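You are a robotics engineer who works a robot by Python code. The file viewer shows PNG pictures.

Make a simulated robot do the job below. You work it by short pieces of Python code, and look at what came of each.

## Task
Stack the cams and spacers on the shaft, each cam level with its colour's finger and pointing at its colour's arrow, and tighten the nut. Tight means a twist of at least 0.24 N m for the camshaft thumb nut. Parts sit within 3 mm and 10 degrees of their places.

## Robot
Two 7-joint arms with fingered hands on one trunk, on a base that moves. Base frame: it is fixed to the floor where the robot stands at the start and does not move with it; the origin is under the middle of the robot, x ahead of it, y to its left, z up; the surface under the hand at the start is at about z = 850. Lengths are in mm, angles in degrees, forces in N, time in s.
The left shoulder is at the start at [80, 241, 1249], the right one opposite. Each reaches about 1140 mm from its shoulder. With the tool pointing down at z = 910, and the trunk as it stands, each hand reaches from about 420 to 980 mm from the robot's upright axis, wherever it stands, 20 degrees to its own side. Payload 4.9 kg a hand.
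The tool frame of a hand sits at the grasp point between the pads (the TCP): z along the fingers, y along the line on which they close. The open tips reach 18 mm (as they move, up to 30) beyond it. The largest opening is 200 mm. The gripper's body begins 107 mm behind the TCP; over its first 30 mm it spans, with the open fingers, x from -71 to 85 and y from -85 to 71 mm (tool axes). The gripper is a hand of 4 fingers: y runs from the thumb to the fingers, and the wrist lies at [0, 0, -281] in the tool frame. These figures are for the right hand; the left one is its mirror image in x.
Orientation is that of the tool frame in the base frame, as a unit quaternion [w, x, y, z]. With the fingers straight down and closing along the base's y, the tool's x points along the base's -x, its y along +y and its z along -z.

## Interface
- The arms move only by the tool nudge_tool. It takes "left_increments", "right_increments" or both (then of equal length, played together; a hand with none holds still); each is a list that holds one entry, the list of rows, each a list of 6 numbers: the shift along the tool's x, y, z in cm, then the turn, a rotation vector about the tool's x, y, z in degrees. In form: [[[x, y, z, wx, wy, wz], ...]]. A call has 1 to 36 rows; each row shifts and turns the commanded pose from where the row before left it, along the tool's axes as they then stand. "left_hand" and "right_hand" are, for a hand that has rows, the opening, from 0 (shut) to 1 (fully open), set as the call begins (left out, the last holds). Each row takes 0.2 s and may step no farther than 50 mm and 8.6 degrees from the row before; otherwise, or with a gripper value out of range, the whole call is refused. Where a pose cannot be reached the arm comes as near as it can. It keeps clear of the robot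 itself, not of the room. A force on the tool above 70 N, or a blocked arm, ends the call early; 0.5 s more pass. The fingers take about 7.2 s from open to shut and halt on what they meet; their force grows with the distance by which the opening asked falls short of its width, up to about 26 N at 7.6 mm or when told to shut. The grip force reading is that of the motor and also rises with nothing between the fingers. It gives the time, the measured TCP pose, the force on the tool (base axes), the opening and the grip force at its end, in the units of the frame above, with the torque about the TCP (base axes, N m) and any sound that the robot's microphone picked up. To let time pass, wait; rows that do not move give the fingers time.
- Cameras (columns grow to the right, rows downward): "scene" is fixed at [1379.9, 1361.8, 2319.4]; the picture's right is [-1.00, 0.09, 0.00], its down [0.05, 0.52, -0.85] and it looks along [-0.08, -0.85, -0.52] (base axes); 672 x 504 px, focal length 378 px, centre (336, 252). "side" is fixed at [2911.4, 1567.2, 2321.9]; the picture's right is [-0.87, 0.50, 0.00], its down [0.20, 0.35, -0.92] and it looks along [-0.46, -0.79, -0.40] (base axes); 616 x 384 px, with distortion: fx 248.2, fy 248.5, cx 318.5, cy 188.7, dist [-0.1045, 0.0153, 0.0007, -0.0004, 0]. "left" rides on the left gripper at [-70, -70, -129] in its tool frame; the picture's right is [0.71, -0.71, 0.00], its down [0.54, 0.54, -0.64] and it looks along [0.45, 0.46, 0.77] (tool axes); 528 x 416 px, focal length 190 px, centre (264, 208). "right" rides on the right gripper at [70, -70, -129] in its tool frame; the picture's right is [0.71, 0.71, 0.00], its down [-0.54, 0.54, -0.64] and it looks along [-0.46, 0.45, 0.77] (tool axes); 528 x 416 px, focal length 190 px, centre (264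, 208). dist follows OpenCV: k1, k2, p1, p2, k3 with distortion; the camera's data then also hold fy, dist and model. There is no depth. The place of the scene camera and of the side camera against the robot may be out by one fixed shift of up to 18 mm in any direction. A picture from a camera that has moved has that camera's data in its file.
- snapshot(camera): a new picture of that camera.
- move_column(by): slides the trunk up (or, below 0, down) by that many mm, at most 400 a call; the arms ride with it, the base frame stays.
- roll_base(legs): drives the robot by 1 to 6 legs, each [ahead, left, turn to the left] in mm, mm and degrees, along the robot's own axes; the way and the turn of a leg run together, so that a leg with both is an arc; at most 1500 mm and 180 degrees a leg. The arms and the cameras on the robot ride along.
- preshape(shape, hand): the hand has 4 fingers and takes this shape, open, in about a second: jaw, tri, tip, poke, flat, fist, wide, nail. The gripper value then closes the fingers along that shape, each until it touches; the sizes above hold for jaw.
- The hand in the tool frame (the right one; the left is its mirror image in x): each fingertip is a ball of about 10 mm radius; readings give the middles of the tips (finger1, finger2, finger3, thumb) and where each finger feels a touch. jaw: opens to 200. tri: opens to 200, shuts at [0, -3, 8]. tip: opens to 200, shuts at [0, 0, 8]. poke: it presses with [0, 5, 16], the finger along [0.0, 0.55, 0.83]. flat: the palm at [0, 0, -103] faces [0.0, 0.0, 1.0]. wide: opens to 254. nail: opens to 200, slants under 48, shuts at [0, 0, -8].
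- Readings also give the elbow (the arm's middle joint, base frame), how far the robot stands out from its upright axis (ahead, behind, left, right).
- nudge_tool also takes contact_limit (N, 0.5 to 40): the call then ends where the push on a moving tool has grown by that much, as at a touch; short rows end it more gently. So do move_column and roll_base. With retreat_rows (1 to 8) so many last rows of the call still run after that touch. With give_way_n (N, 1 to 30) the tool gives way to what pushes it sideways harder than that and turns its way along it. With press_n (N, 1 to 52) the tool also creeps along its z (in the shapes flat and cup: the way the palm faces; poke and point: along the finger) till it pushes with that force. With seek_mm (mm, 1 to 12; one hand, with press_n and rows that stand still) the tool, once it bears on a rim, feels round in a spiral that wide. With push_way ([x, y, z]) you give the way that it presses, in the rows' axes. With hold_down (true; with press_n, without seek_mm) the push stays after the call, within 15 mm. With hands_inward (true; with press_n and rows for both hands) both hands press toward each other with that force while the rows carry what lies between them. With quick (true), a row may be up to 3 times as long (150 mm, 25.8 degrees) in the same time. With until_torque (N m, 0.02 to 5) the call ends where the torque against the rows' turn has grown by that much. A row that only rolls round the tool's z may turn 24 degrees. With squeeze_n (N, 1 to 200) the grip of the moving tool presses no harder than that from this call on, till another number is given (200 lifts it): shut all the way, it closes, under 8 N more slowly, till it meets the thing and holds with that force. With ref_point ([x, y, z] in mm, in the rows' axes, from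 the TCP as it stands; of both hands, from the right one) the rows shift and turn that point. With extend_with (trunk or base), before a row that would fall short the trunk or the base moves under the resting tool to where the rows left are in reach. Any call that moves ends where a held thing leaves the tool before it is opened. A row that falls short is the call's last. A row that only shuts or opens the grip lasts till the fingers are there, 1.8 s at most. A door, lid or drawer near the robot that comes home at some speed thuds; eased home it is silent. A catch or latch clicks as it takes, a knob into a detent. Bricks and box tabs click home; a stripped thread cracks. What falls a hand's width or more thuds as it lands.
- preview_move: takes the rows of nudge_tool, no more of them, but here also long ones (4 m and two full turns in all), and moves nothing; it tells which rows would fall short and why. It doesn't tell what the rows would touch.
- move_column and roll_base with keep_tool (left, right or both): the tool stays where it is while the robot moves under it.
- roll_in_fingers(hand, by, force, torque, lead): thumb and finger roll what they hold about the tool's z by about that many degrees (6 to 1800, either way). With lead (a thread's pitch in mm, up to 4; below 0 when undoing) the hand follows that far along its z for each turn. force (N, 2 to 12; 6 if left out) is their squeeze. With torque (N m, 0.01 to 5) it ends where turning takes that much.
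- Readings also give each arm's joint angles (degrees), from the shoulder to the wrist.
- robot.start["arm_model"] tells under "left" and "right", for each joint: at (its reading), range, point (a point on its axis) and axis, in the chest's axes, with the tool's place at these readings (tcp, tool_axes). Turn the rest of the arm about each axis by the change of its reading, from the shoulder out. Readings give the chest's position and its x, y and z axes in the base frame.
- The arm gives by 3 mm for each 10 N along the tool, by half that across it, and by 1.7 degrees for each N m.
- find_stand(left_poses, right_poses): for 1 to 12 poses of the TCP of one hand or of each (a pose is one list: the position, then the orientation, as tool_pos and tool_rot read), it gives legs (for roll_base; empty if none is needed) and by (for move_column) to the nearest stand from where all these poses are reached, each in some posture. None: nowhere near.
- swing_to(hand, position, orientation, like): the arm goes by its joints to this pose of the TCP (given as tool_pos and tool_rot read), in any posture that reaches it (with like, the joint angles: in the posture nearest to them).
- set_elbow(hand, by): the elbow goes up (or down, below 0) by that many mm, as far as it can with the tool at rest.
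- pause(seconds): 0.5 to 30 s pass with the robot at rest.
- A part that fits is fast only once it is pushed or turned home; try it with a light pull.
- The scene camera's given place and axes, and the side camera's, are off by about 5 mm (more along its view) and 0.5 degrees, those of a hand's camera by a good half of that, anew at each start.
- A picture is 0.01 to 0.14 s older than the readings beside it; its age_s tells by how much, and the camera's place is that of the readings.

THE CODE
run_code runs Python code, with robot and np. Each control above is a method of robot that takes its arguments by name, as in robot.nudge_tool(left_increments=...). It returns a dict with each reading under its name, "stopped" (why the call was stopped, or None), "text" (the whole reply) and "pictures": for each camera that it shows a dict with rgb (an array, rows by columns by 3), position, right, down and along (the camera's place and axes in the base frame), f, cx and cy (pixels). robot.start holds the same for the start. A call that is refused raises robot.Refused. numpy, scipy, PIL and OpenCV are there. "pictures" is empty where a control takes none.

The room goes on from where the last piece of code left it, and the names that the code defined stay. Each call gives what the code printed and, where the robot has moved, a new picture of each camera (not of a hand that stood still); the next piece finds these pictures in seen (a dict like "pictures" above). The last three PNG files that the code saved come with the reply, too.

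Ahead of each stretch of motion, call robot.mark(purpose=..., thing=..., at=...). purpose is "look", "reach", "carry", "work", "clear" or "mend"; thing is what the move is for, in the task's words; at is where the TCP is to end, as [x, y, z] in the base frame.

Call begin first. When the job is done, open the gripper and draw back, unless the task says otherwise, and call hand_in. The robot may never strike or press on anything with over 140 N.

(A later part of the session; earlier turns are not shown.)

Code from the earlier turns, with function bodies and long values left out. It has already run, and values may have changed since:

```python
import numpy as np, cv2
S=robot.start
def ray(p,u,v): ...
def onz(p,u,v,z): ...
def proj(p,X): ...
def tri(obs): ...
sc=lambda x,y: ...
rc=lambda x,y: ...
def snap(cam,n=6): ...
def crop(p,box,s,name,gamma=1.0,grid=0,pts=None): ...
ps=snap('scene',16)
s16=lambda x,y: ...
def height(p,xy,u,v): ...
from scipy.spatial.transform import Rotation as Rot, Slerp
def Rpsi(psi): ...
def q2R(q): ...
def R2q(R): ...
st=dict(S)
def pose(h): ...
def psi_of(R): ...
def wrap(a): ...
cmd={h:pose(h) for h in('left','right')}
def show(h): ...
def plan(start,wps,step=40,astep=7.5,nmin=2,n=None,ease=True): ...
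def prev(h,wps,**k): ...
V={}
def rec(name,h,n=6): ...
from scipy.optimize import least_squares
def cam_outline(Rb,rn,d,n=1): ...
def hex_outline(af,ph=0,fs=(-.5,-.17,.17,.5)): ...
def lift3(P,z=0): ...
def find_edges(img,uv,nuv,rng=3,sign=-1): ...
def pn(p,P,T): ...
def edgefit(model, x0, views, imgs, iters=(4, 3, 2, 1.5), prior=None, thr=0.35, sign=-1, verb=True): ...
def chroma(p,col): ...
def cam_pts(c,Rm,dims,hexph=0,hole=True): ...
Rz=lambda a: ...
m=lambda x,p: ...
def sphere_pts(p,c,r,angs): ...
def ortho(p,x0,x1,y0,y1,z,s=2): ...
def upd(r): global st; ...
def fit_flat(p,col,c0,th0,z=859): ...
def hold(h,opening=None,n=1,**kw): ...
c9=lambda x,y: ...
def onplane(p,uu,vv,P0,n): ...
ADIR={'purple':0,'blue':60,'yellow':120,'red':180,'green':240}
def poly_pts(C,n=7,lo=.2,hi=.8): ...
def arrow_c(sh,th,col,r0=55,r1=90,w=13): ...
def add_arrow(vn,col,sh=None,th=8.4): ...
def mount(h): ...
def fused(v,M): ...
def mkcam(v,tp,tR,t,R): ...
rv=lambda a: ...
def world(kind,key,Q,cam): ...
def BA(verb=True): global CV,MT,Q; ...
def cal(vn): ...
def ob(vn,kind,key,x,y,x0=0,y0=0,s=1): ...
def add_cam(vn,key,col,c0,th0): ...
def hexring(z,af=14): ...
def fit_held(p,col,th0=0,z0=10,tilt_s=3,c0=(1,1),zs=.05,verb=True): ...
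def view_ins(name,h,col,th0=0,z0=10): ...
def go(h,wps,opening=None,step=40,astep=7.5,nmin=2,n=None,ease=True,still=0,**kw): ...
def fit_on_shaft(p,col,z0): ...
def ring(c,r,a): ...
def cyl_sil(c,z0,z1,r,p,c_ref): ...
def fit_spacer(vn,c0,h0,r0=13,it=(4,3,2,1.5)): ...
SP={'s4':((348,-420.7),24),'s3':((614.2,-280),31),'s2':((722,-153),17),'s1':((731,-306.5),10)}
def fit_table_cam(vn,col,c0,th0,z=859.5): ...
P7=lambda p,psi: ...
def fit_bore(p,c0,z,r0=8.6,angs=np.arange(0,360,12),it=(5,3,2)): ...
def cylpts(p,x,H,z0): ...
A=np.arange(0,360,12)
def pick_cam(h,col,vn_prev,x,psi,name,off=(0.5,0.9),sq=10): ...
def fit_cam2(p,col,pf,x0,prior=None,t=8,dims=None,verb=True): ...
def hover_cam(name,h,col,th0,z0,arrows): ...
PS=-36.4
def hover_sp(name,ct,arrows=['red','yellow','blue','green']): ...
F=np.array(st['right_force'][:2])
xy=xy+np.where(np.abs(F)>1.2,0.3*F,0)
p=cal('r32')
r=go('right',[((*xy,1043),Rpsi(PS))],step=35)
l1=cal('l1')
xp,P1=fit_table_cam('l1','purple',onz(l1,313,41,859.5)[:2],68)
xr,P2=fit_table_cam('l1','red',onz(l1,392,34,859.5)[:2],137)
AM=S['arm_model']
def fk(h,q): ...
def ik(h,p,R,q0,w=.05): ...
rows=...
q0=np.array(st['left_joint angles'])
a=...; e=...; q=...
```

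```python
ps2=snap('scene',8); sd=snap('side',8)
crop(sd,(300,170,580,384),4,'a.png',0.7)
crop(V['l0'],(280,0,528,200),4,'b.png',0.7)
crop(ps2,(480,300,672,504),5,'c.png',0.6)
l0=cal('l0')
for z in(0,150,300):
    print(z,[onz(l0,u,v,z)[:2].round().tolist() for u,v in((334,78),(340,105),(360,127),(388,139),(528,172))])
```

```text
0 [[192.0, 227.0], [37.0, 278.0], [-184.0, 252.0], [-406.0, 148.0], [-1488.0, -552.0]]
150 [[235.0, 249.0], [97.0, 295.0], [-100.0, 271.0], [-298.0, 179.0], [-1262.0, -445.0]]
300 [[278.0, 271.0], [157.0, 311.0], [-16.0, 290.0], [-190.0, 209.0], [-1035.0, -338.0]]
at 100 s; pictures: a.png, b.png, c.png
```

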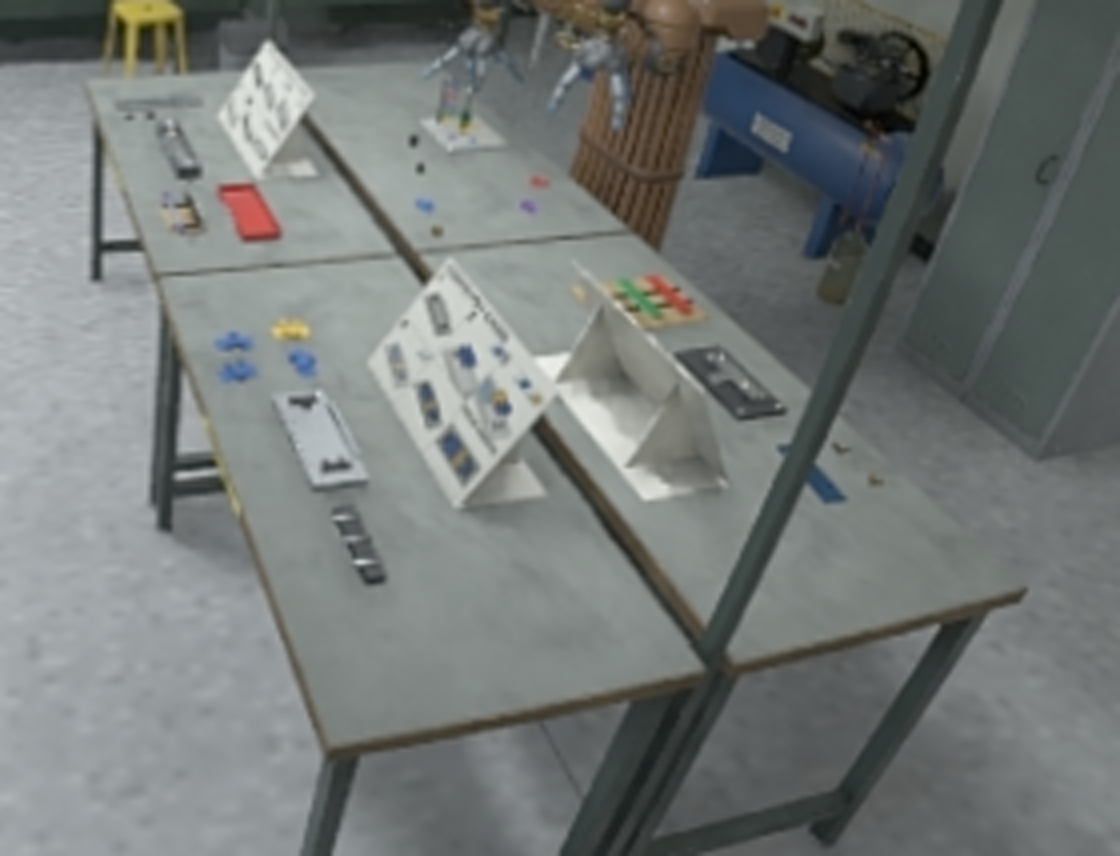

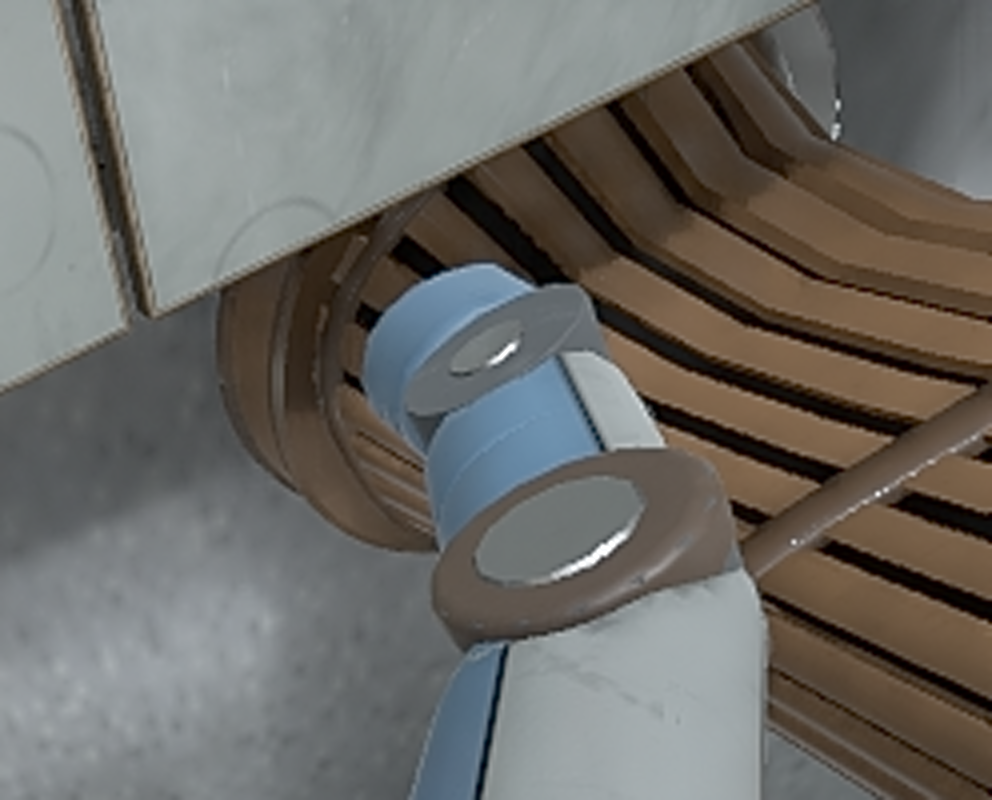

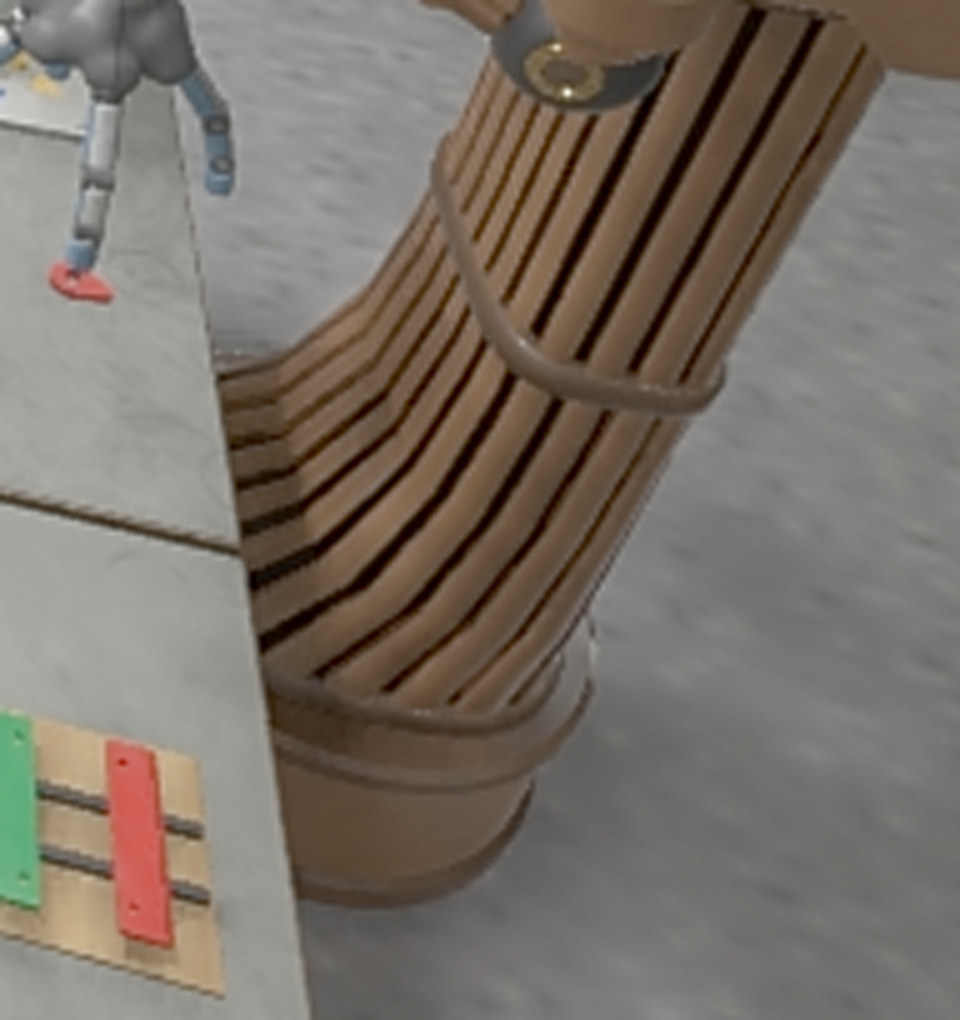

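```python
robot.mark(purpose='reach',thing='purple cam',at=[612,151,869])
r=upd(robot.roll_base(legs=[[12,330,5]])); print(r['stopped'],st['robot x, y, heading'],st['chest position']); show('right')
for h in cmd:
    p,R=pose(h); cmd[h]=(p,Rpsi(psi_of(R)))
sh=fk('right',st['right_joint angles'])[2][1]; print('shoulder',sh,[np.linalg.norm(sh[:2]-a) for a in((474,76),(953,116),(421,-248))])
assert not r['stopped']
rec('r33','right')
PS=63.75-33
w=[((605,146,985),Rpsi(PS-5)),((612,151,897),Rpsi(PS))]
prev('right',w)
r=go('right',w,opening=56,step=30)
rec('r34','right'); p=cal('r34')
x,P=fit_table_cam('r34','purple',(612,151),63.75)
crop(p,(204,130,324,250),8,'b.png',0.8,pts=proj(p,P))
crop(V['r33'],(0,0,528,416),2,'a.png',0.8)
```

```text
None [107.5, 305.3, -14.7] [114.3, 304.0, 1245.6]
right t 102.5 pos [ 548.4   99.5 1042.4] psi -30.96 tilt [0.14 0.08] F [-0.2, -0.6, 0.0] T [-0.03, 0.02, -0.02] open 39.4 ff 0.0 stop None
   tips [[146.3, -0.4, -14.4], [0.3, 30.0, 8.8], [-145.0, 0.1, -13.0], [0.1, -29.3, 8.2]] j [41.7, 100.7, -83.6, 131.9, 101.8, -87.5, 16.9] elb [402.7, -287.9, 1333.2] cmd-meas [-128.8 -346.4    0.6] {}
shoulder [ 125.84   53.89 1246.13] [np.float64(348.86428555363756), np.float64(829.4915740713394), np.float64(422.20387071559963)]
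r33 cam in tool [  70.24  -70.86 -127.67] [-0.4552, 0.4525, 0.7669]
every row is in reach
right fingertips at the last pose, as now bent (base frame): [[487.0, 76.0, 910.0], [597.0, 176.0, 888.0], [737.0, 225.0, 910.0], [627.0, 125.0, 888.0]]
   extra {"right joints allow a turn about the tool's z of": [220.0, -120.0]}
right t 105.5 pos [612.3 151.3 895.1] psi 30.49 tilt [ 0.06 -0.22] F [-0.2, 0.6, 0.5] T [0.02, 0.0, -0.04] open 54.3 ff 0.0 stop None
   tips [[146.3, -0.4, -14.4], [0.0, 38.0, 9.0], [-145.0, 0.1, -13.0], [-0.3, -38.4, 8.7]] j [30.3, 88.5, -98.0, 121.0, 84.1, -84.1, -44.1] elb [468.7, -236.7, 1229.2] cmd-meas [-0.3 -0.3  1.9] {}
r34 cam in tool [  70.    -69.49 -129.76] [-0.4553, 0.4553, 0.7652]
  fit [610.22 153.7   64.26  -0.08] med res 0.12 n 60
at 105 s; pictures: scene, right, left, side, b.png, a.png
```

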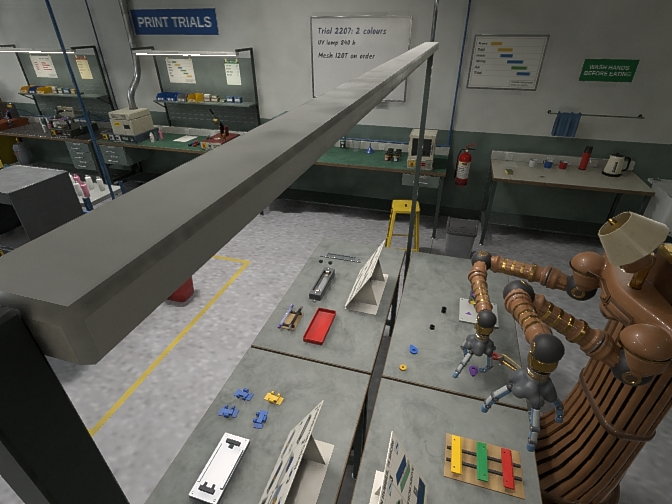

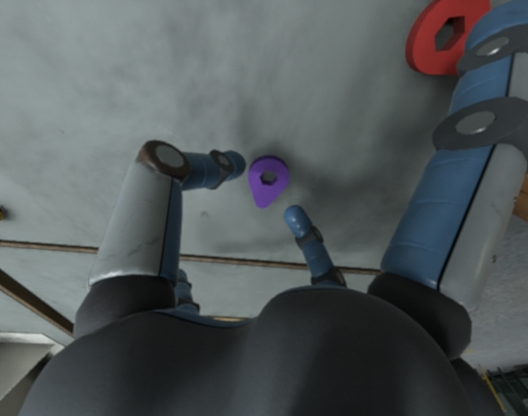

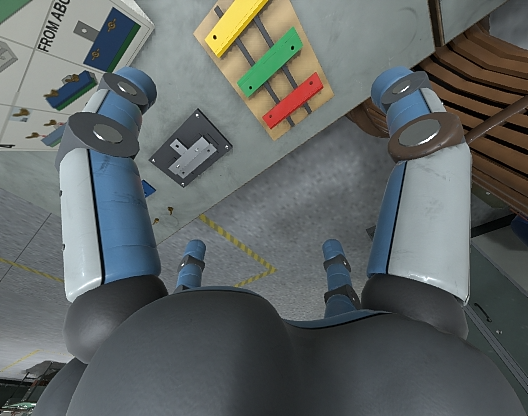

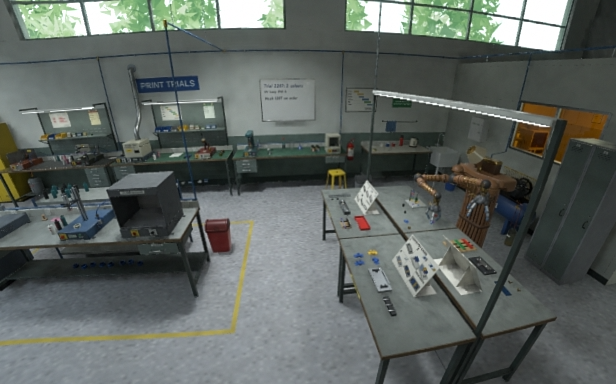

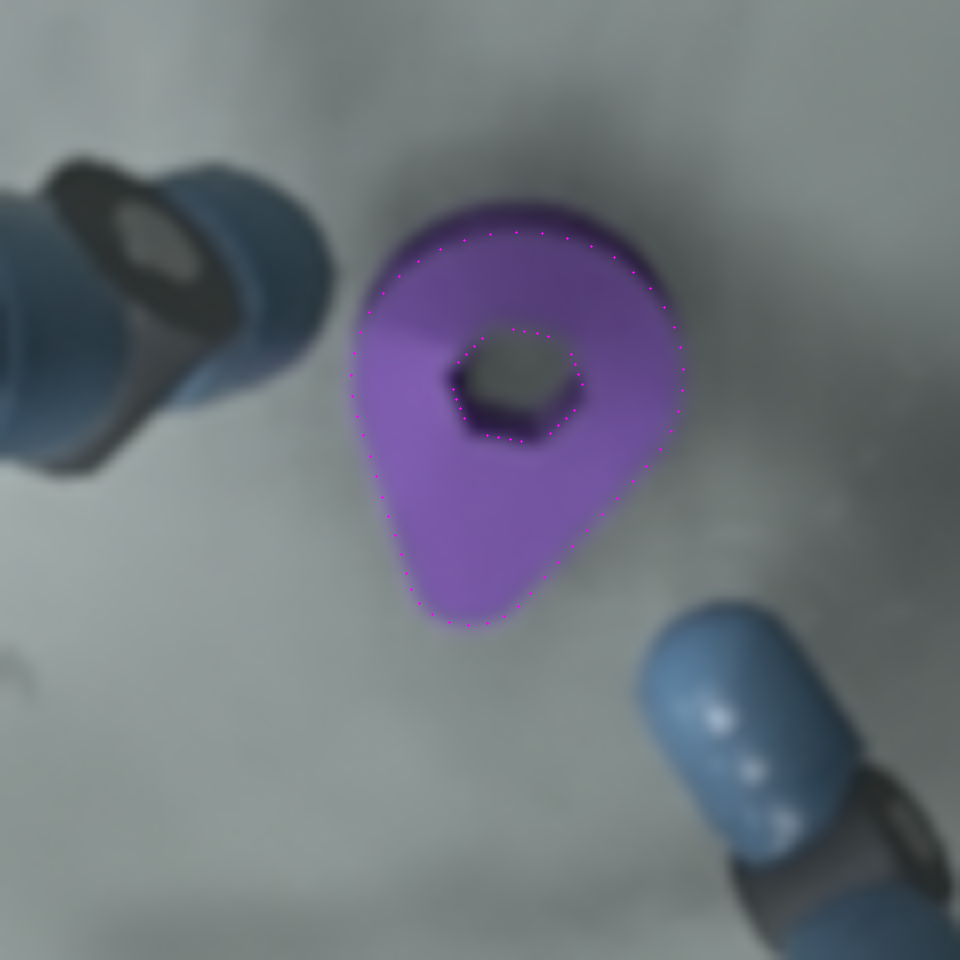

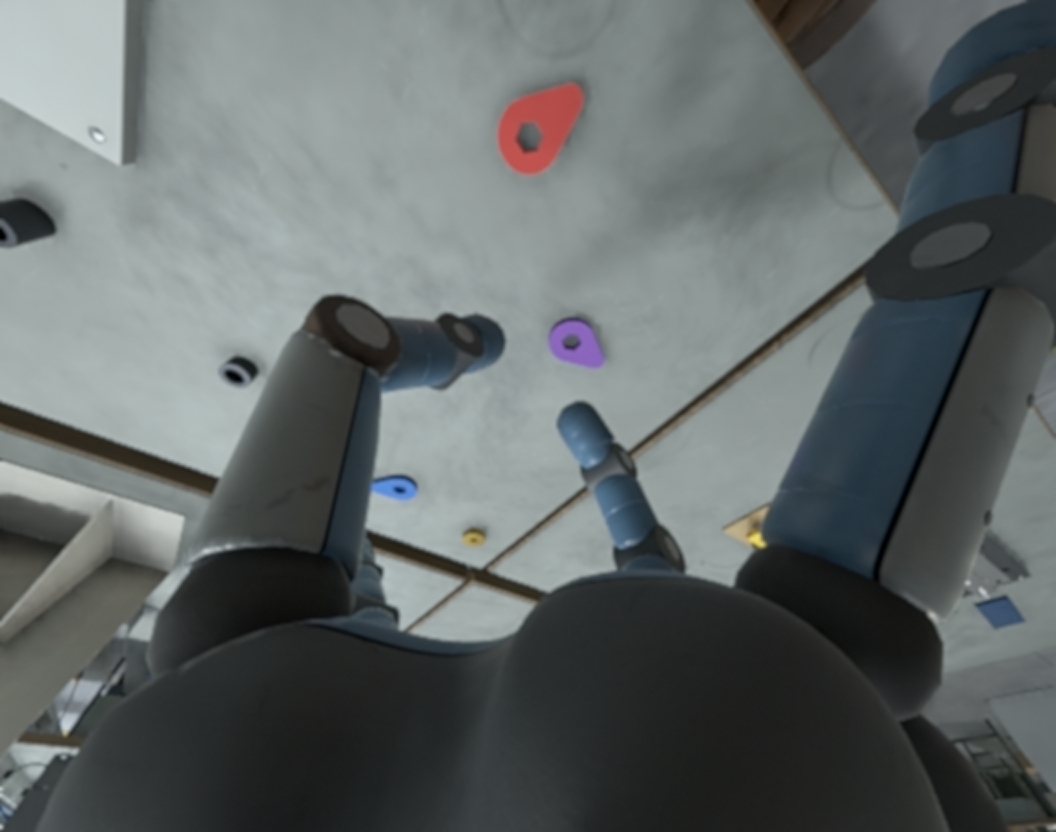

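```python
xr,_=fit_table_cam('r33','red',(473,76),140); xb,_=fit_table_cam('r33','blue',(865,4),-87); print('nut',onz(cal('r33'),237,269,860))
ok,ct=pick_cam('right','purple','r34',x,31.4,'r35',off=(0.3,0.6))
```

```text
fit [472.7   78.67 140.13  -0.01] med res 0.05 n 64
  fit [867.7    6.46 -81.06   0.54] med res 0.10 n 65
nut [953.27 116.22 860.  ]
   extra {"right joints allow a turn about the tool's z of": [220.0, -120.0], 'stopped in row 10 (right hand)': "the force on the tool changed by as much as was asked; the commanded pose now lies on the row's line, as far along as the tool got"}
right t 108.0 pos [611.  153.5 869.3] psi 31.58 tilt [-0.08 -0.14] F [-0.6, -0.2, 0.3] T [-0.01, 0.04, -0.02] open 55.3 ff 0.0 stop stopped in row 10 (right hand): the force on the tool changed by as much as was asked; the commanded pose now lies on the row's line, as far along as the tool got
   tips [[146.3, -0.4, -14.4], [-0.1, 37.6, 8.1], [-145.0, 0.1, -13.0], [-0.3, -38.4, 8.7]] j [30.1, 86.4, -100.3, 120.4, 81.4, -83.1, -45.0] elb [467.4, -234.4, 1207.8] cmd-meas [-0.13 -0.48  0.  ] {}
r35 cam in tool [  69.6   -69.93 -129.63] [-0.456, 0.4534, 0.7659]
  fit [611.12 153.91  64.19  -0.  ] med res 0.10 n 62
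in tool [-0.41  0.39 10.51]
   extra {'left_mean force': [0.02, -0.13, 0.15], 'right_mean force': [0.05, 0.0, 0.38], "right joints allow a turn about the tool's z of": [220.0, -120.0]}
right t 109.5 pos [610.9 153.5 869.4] psi 31.58 tilt [-0.05 -0.25] F [0.3, 0.0, 0.1] T [0.03, 0.02, 0.02] open 38.4 ff 10.1 stop None
   tips [[132.0, -0.1, -4.2], [0.2, 28.3, 7.5], [-132.9, 0.3, -3.7], [-0.4, -27.2, 8.0]] j [30.1, 86.4, -100.3, 120.4, 81.3, -83.1, -44.9] elb [471.9, -235.3, 1205.9] cmd-meas [-0.03 -0.48 -0.1 ] {'right_touch': [None, [-0.9, 21.1, 9.5], None, [0.1, -22.3, 10.3]]}
r35g cam in tool [  69.7   -70.04 -129.46] [-0.4566, 0.4541, 0.7651]
  fit [611.34 154.17  63.33   0.07] med res 0.18 n 54
in tool [-0.85  0.49 10.54] ang 31.80468467207905
at 110 s; pictures: scene, right, side, a.png
```

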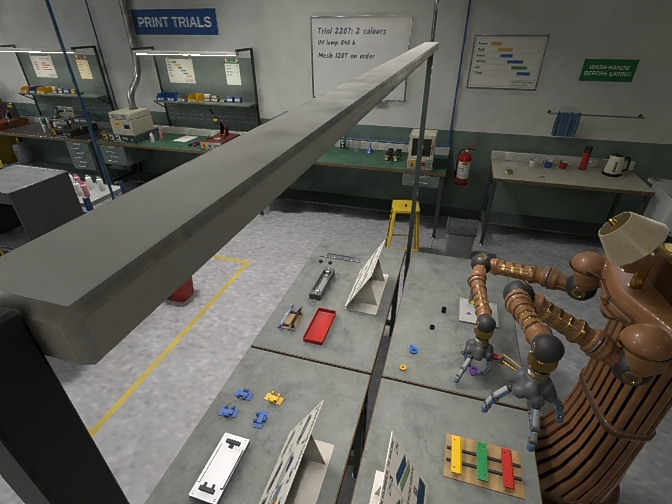

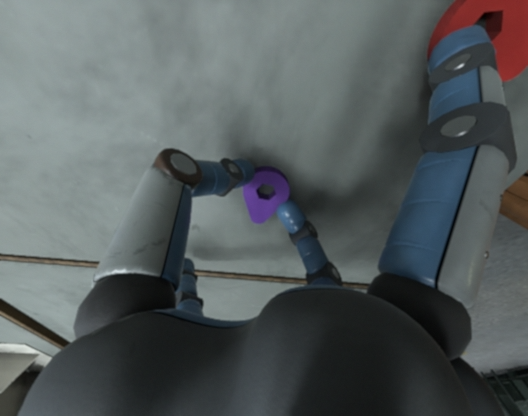

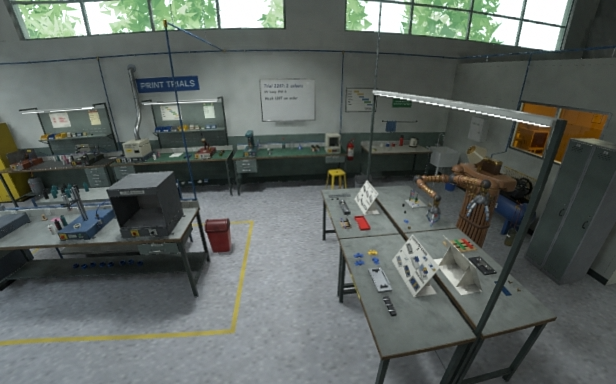

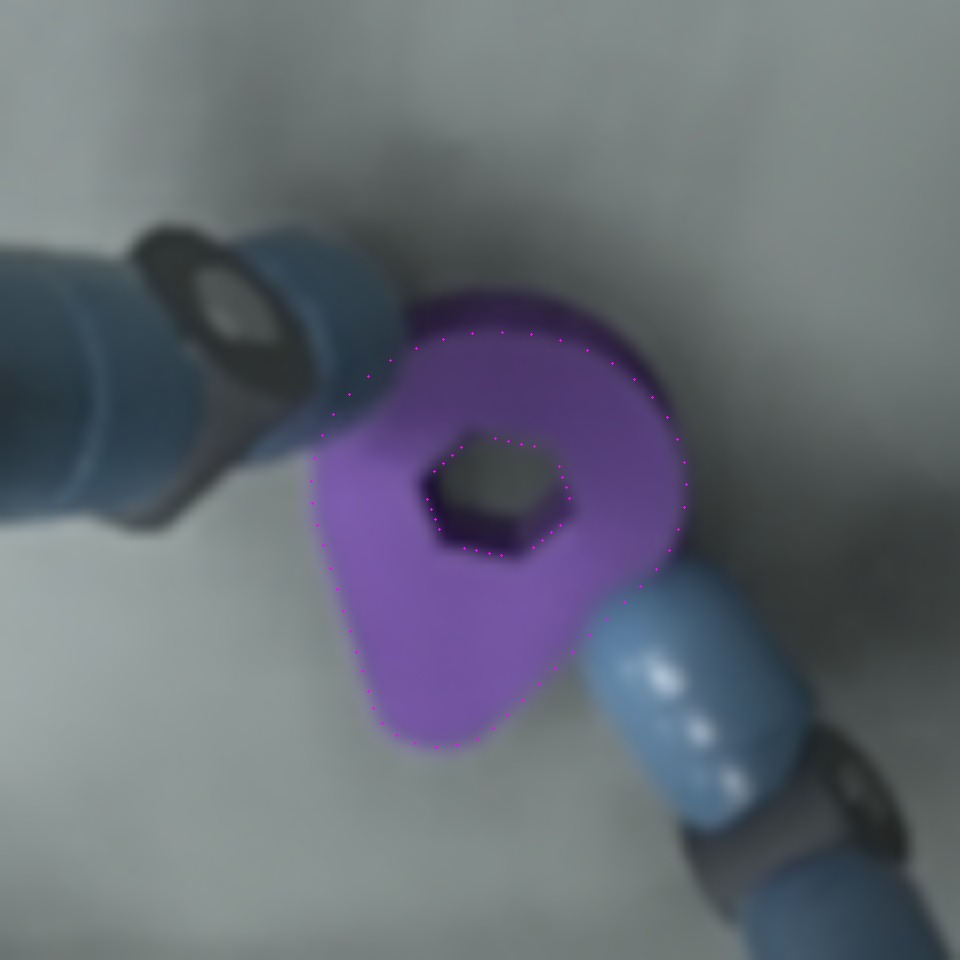

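```python
robot.mark(purpose='carry',thing='purple cam',at=[420,-248,946])
PS=-23.0
c0=cmd['right'][0]; t=np.array([420.3,-248.2])-(Rpsi(PS)@np.r_[ct[:2],0])[:2]
w=[(c0+[0,0,40],cmd['right'][1]),((585,85,985),Rpsi(20)),((480,-150,1055),Rpsi(-13)),((*t,1042),Rpsi(PS))]
prev('right',w+[((*t,945),Rpsi(PS))])
r=go('right',w,step=35)
d,da=hover_cam('r36','right','purple',149,10.5,[])
p=cal('r36'); crop(p,(180,0,400,200),5,'b.png',0.8,pts=proj(p,np.vstack([arrow_c(Q['fix'][:3],Q['fix'][3],c,*Q['arr']) for c in ADIR])))
```

```text
every row is in reach
right fingertips at the last pose, as now bent (base frame): [[297.0, -197.0, 949.0], [430.0, -223.0, 939.0], [542.0, -301.0, 949.0], [408.0, -275.0, 938.0]]
   extra {"right joints allow a turn about the tool's z of": [220.0, -130.0]}
right t 113.6 pos [ 418.1 -250.3 1042.9] psi -22.84 tilt [0.32 0.4 ] F [-0.1, -0.1, 0.5] T [-0.03, -0.05, 0.03] open 38.7 ff 9.8 stop None
   tips [[116.2, -0.1, 5.8], [0.4, 28.6, 8.3], [-115.7, -0.4, 6.1], [-0.4, -27.2, 8.0]] j [93.5, 93.3, -79.2, 132.3, 99.7, -95.2, -42.2] elb [24.8, -383.9, 1278.7] cmd-meas [ 1.22  1.98 -0.9 ] {'right_touch': [None, [-0.8, 20.8, 8.9], None, [0.6, -21.1, 9.7]]}
r36 cam in tool [  68.7   -70.28 -128.47] [-0.4558, 0.4547, 0.7651]
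  fit [ -0.84  -0.11  10.5   -2.46   0.71 148.15  -0.41] med res 0.18 n 59
hole [ 419.14 -250.98 1032.54] to go [1.52 2.71] turn -0.42
at 114 s; pictures: scene, right, side, a.png, b.png
```

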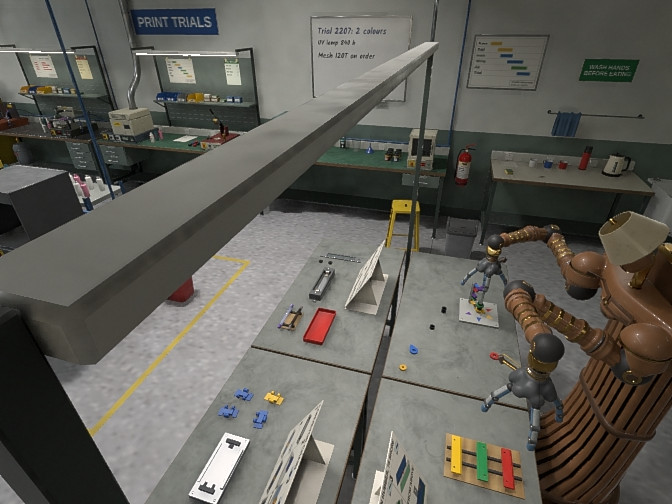

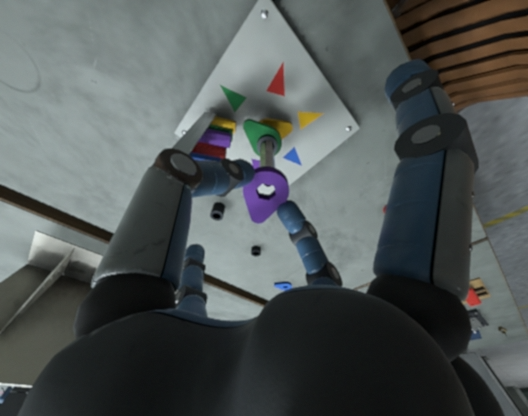

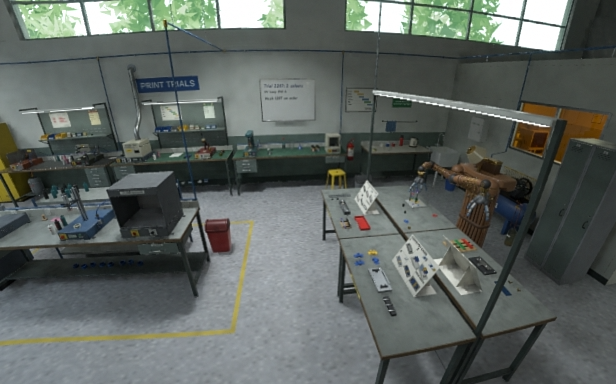

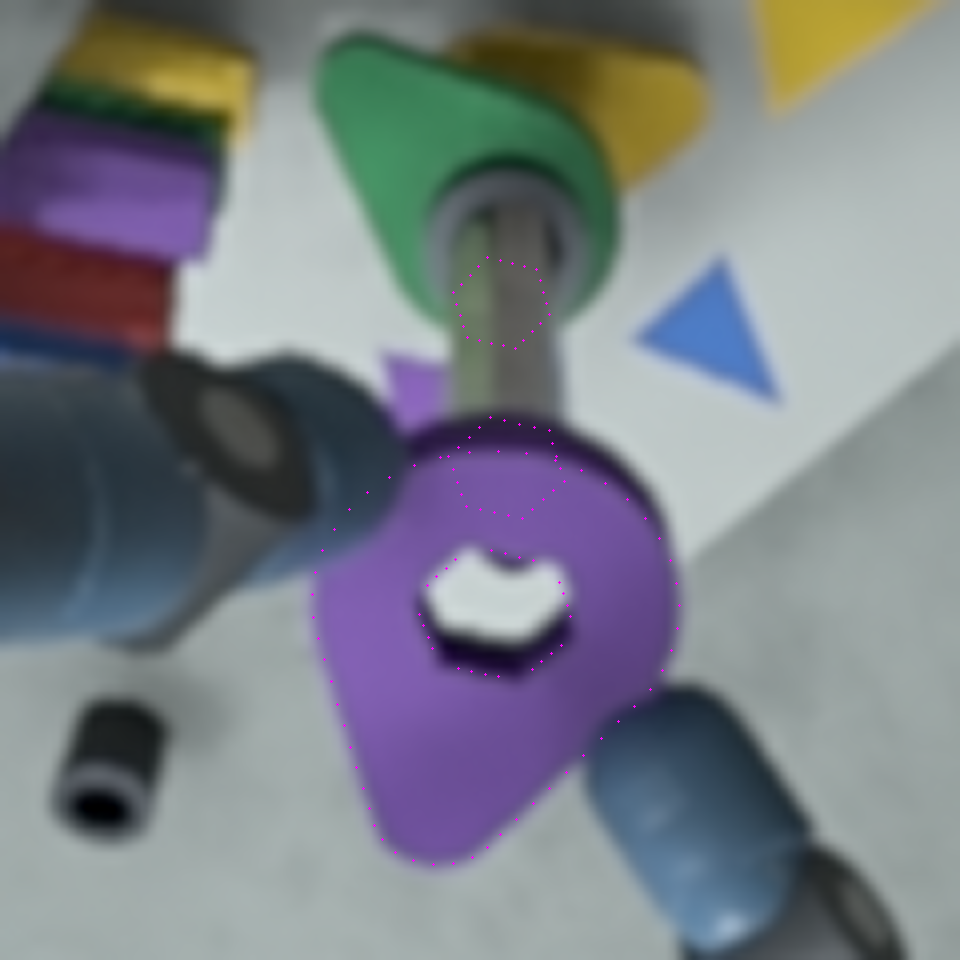

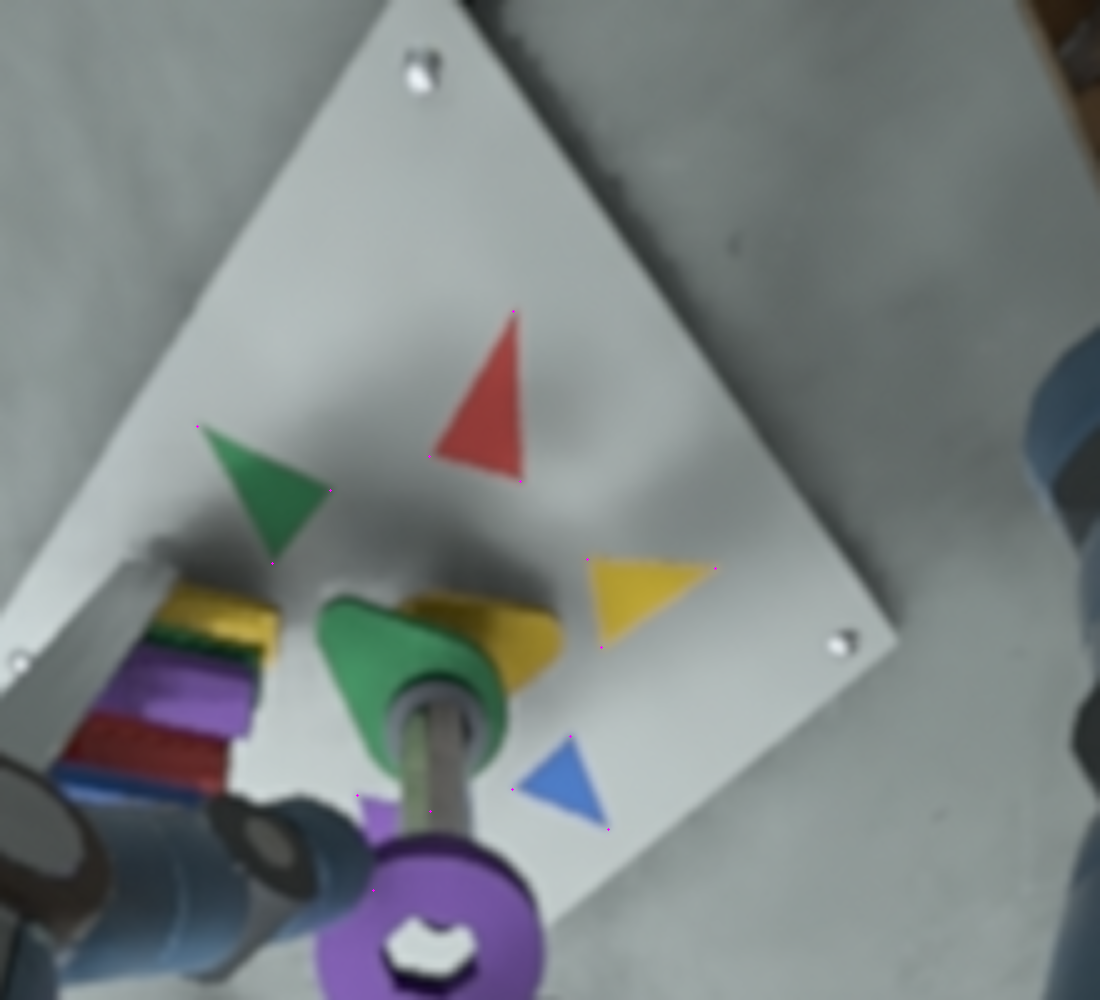

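```python
for c in ['red','yellow','blue','green']: add_arrow('r36',c,Q['fix'][:3])
ob('r36','axis','f',508,385,204,115,8)
BA(False); print(Q['fix'],Q['m_right'])
p=cal('r36'); x,P=fit_held(p,'purple',149,10.5); c=p['tp']+p['tR']@x[:3]; d=Q['fix'][:2]-c[:2]; print(d)
xy=cmd['right'][0][:2]+0.85*d; PS=-23.3
r=go('right',[((*xy,1036),Rpsi(PS)),((*xy,1004),Rpsi(PS))],n=12,ease=False,contact_limit=7)
d,da=hover_cam('r37','right','purple',149,10.5,[])
crop(V['r37'],(140,100,340,280),5,'b.png',0.7)
```

```text
r36 red [0.55 2.28 1.7  2.19 1.56 2.9 ]
r36 yellow [-0.47  1.38  0.62 -0.07  0.65  0.27]
r36 blue [-1.27  1.2  -1.98 -0.01 -1.81 -0.03]
r36 green [-0.09  4.94  0.24  4.32  0.03  4.37]
rms 0.8595118677441173 [(('r9', 'arrow', ('green', 0)), [-2.8, 0.9]), (('r0', 'arrow', ('purple', 2)), [-2.8, 0.6]), (('r8', 'post', (1, -1, 1)), [-0.8, -2.7]), (('r1', 'post', (0, -1, 1)), [2.9, -0.5]), (('r2', 'tip', 3), [0.7, 3.0]), (('r14', 'fing', (3, 1)), [-0.7, -3.8]), (('r36', 'arrow', ('green', 0)), [-2.9, -1.6])]
[ 420.5  -248.22  863.15    8.57] [-1.22 -1.17 -2.06  0.15 -0.   -0.02]
  fit [ -0.83  -0.11  10.5   -2.56   0.65 148.21  -0.39] med res 0.18 n 59
[1.18 3.17]
   extra {"right joints allow a turn about the tool's z of": [210.0, -130.0]}
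right t 116.4 pos [ 420.1 -246.8 1004.1] psi -23.43 tilt [ 0.11 -0.02] F [-1.5, -2.8, 0.8] T [-0.03, 0.03, -0.02] open 37.9 ff 10.2 stop None
   tips [[116.2, -0.1, 5.8], [0.4, 28.6, 8.3], [-115.7, -0.4, 6.1], [-0.4, -27.2, 8.0]] j [93.3, 91.0, -84.0, 133.5, 94.5, -93.4, -40.8] elb [25.6, -386.5, 1258.2] cmd-meas [ 0.23  1.18 -0.1 ] {'right_touch': [None, [-1.0, 21.2, 10.5], None, [0.2, -21.8, 10.0]]}
r37 cam in tool [  70.42  -72.53 -128.07] [-0.4533, 0.4558, 0.766]
  fit [ -0.77  -0.1   10.5   -0.83  -0.18 147.67  -0.64] med res 0.11 n 42
hole [ 419.74 -248.11  993.51] to go [ 0.76 -0.11] turn -0.36
at 116 s; pictures: scene, right, side, a.png, b.png
```

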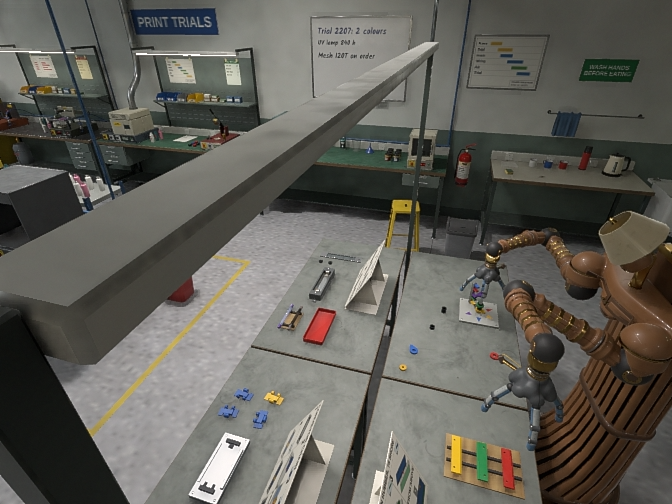

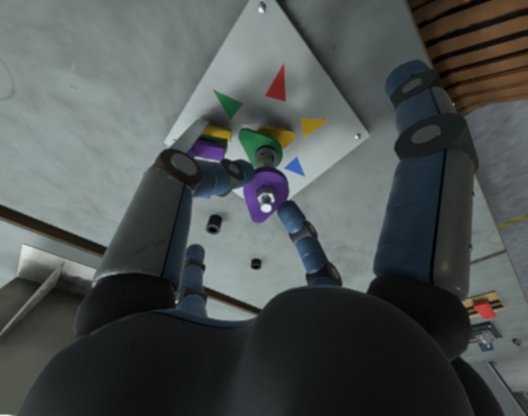

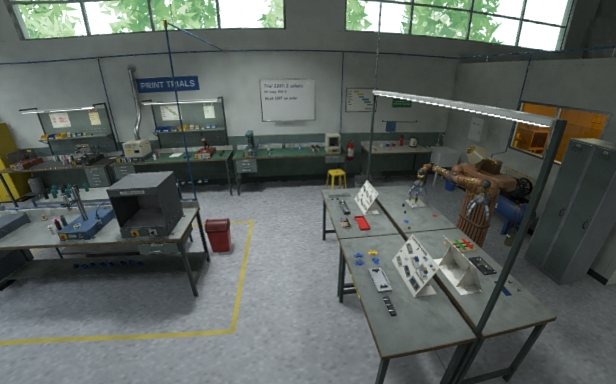

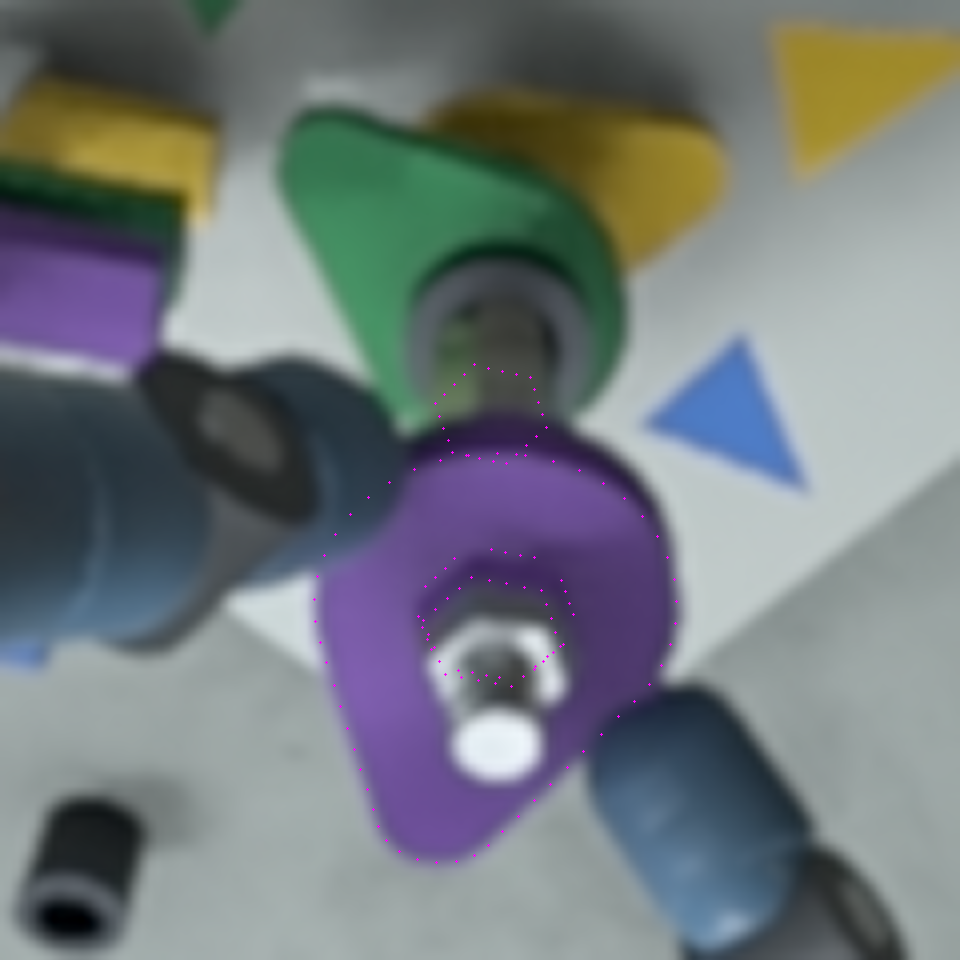

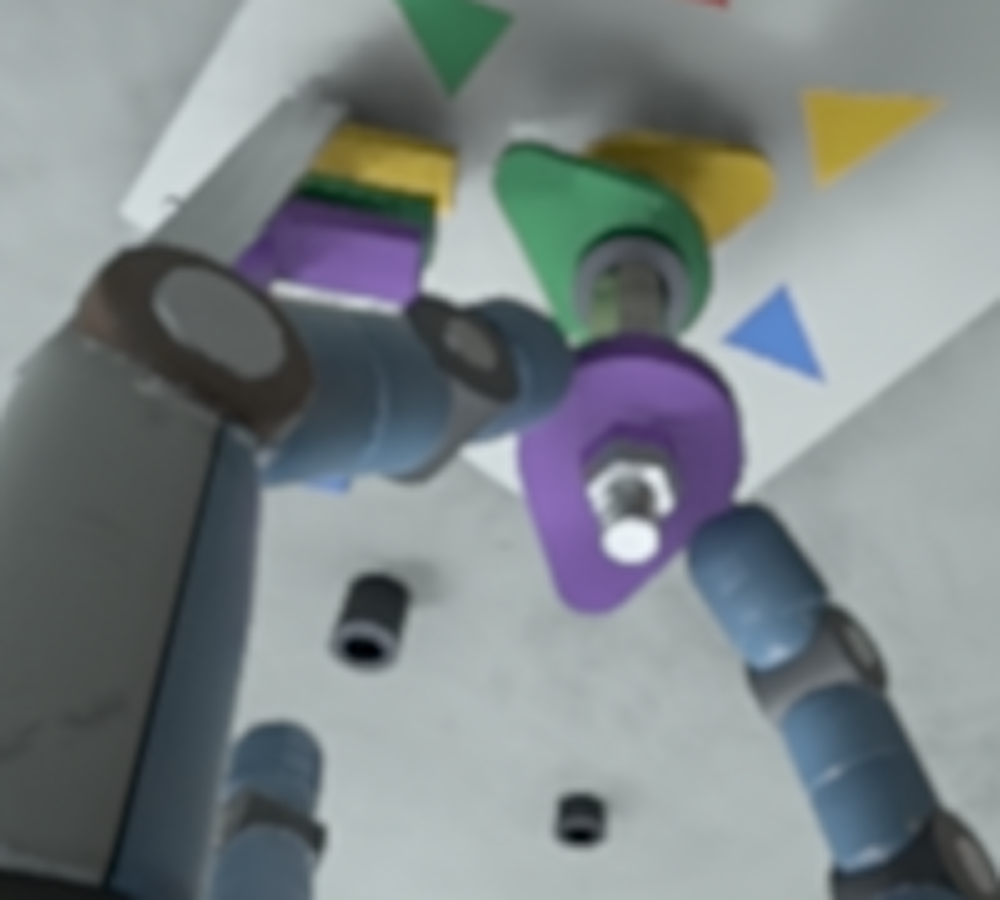

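```python
xy=xy+[-0.6,-1.3]
r=go('right',[((*xy,998),Rpsi(PS)),((*xy,947.5),Rpsi(PS))],n=12,ease=False,contact_limit=6)
assert st['right_tool_pos'][2]<951
robot.mark(purpose='clear',thing='purple cam',at=[xy[0],xy[1],1043])
r=hold('right',49,1)
rec('r38','right'); p=cal('r38'); x,P=fit_on_shaft(p,'purple',935.5)
crop(p,(164,115,344,325),5,'a.png',0.7,pts=proj(p,P))
r=go('right',[((*xy,1043),Rpsi(PS))],step=30)
if abs(x[0]-935.5)<3.5:
    robot.mark(purpose='reach',thing='31 mm spacer',at=[614,-280,880])
    r=go('right',[((520,-264,1050),Rpsi(-31)),((600,-277,1020),Rpsi(-36)),((614,-280,960),Rpsi(-36.4)),((614,-280,908),Rpsi(-36.4))],opening=42,step=35)
    rec('r39','right'); p=cal('r39')
    crop(p,(214,130,314,230),10,'b.png',0.7,pts=proj(p,np.r_[ring(np.r_[SP['s3'][0],880.5],13.7,A)[0],ring(np.r_[SP['s3'][0],849.5],13.7,A)[0]]))
```

```text
extra {"right joints allow a turn about the tool's z of": [210.0, -130.0]}
right t 119.2 pos [ 419.6 -248.6  946.5] psi -23.43 tilt [0.14 0.09] F [-1.4, 0.5, 0.3] T [0.01, 0.04, -0.04] open 37.9 ff 9.8 stop None
   tips [[116.2, -0.1, 5.8], [0.4, 28.6, 8.3], [-115.7, -0.4, 6.1], [-0.5, -27.2, 7.5]] j [93.5, 87.7, -90.8, 133.5, 87.6, -90.8, -41.2] elb [24.5, -386.2, 1228.2] cmd-meas [0.13 1.68 1.  ] {'right_touch': [None, [0.3, 22.2, 10.9], None, [0.0, -21.3, 9.3]]}
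   extra {'left_mean force': [-0.03, 0.16, -0.01], 'right_mean force': [-0.58, 0.32, 0.21], "right joints allow a turn about the tool's z of": [210.0, -130.0]}
right t 120.9 pos [ 420.  -248.9  946.7] psi -23.43 tilt [0.25 0.07] F [-0.3, -0.1, 0.0] T [-0.02, -0.01, 0.04] open 48.3 ff 0.0 stop None
   tips [[146.0, -0.1, -13.7], [0.1, 34.3, 7.8], [-145.7, 0.3, -11.5], [0.2, -34.2, 8.1]] j [93.5, 87.7, -90.8, 133.6, 87.5, -90.7, -41.2] elb [24.5, -386.2, 1228.2] cmd-meas [-0.27  1.98  0.8 ] {}
r38 cam in tool [  69.65  -70.02 -129.14] [-0.4548, 0.4542, 0.7661]
  fit [934.79   9.41  -0.14  -0.03   0.36] med res 0.10 n 64
   extra {"right joints allow a turn about the tool's z of": [220.0, -130.0]}
right t 122.5 pos [ 419.2 -248.6 1044.4] psi -23.43 tilt [0.25 0.07] F [-0.2, -1.5, -0.1] T [0.01, 0.0, 0.03] open 48.1 ff 0.1 stop None
   tips [[145.1, -0.3, -11.7], [0.1, 34.3, 7.8], [-146.3, 1.1, -13.0], [0.2, -34.2, 8.1]] j [93.2, 93.7, -79.3, 132.6, 99.7, -95.0, -41.1] elb [25.7, -385.7, 1279.5] cmd-meas [ 0.53  1.68 -1.4 ] {}
   extra {"right joints allow a turn about the tool's z of": [210.0, -140.0]}
right t 125.2 pos [ 614.6 -280.1  908.8] psi -36.47 tilt [0.04 0.11] F [-0.1, 0.6, -0.3] T [0.01, 0.0, 0.0] open 42.3 ff 0.0 stop None
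   tips [[146.1, 0.4, -12.9], [0.4, 30.3, 7.8], [-146.3, 1.1, -13.0], [-0.6, -32.0, 7.8]] j [69.6, 87.2, -94.3, 105.2, 86.1, -86.3, -32.4] elb [210.9, -387.5, 1220.7] cmd-meas [-0.6  0.1 -0.8] {}
r39 cam in tool [  69.53  -70.5  -127.29] [-0.4544, 0.4554, 0.7656]
at 125 s; pictures: scene, right, side, a.png, b.png
```

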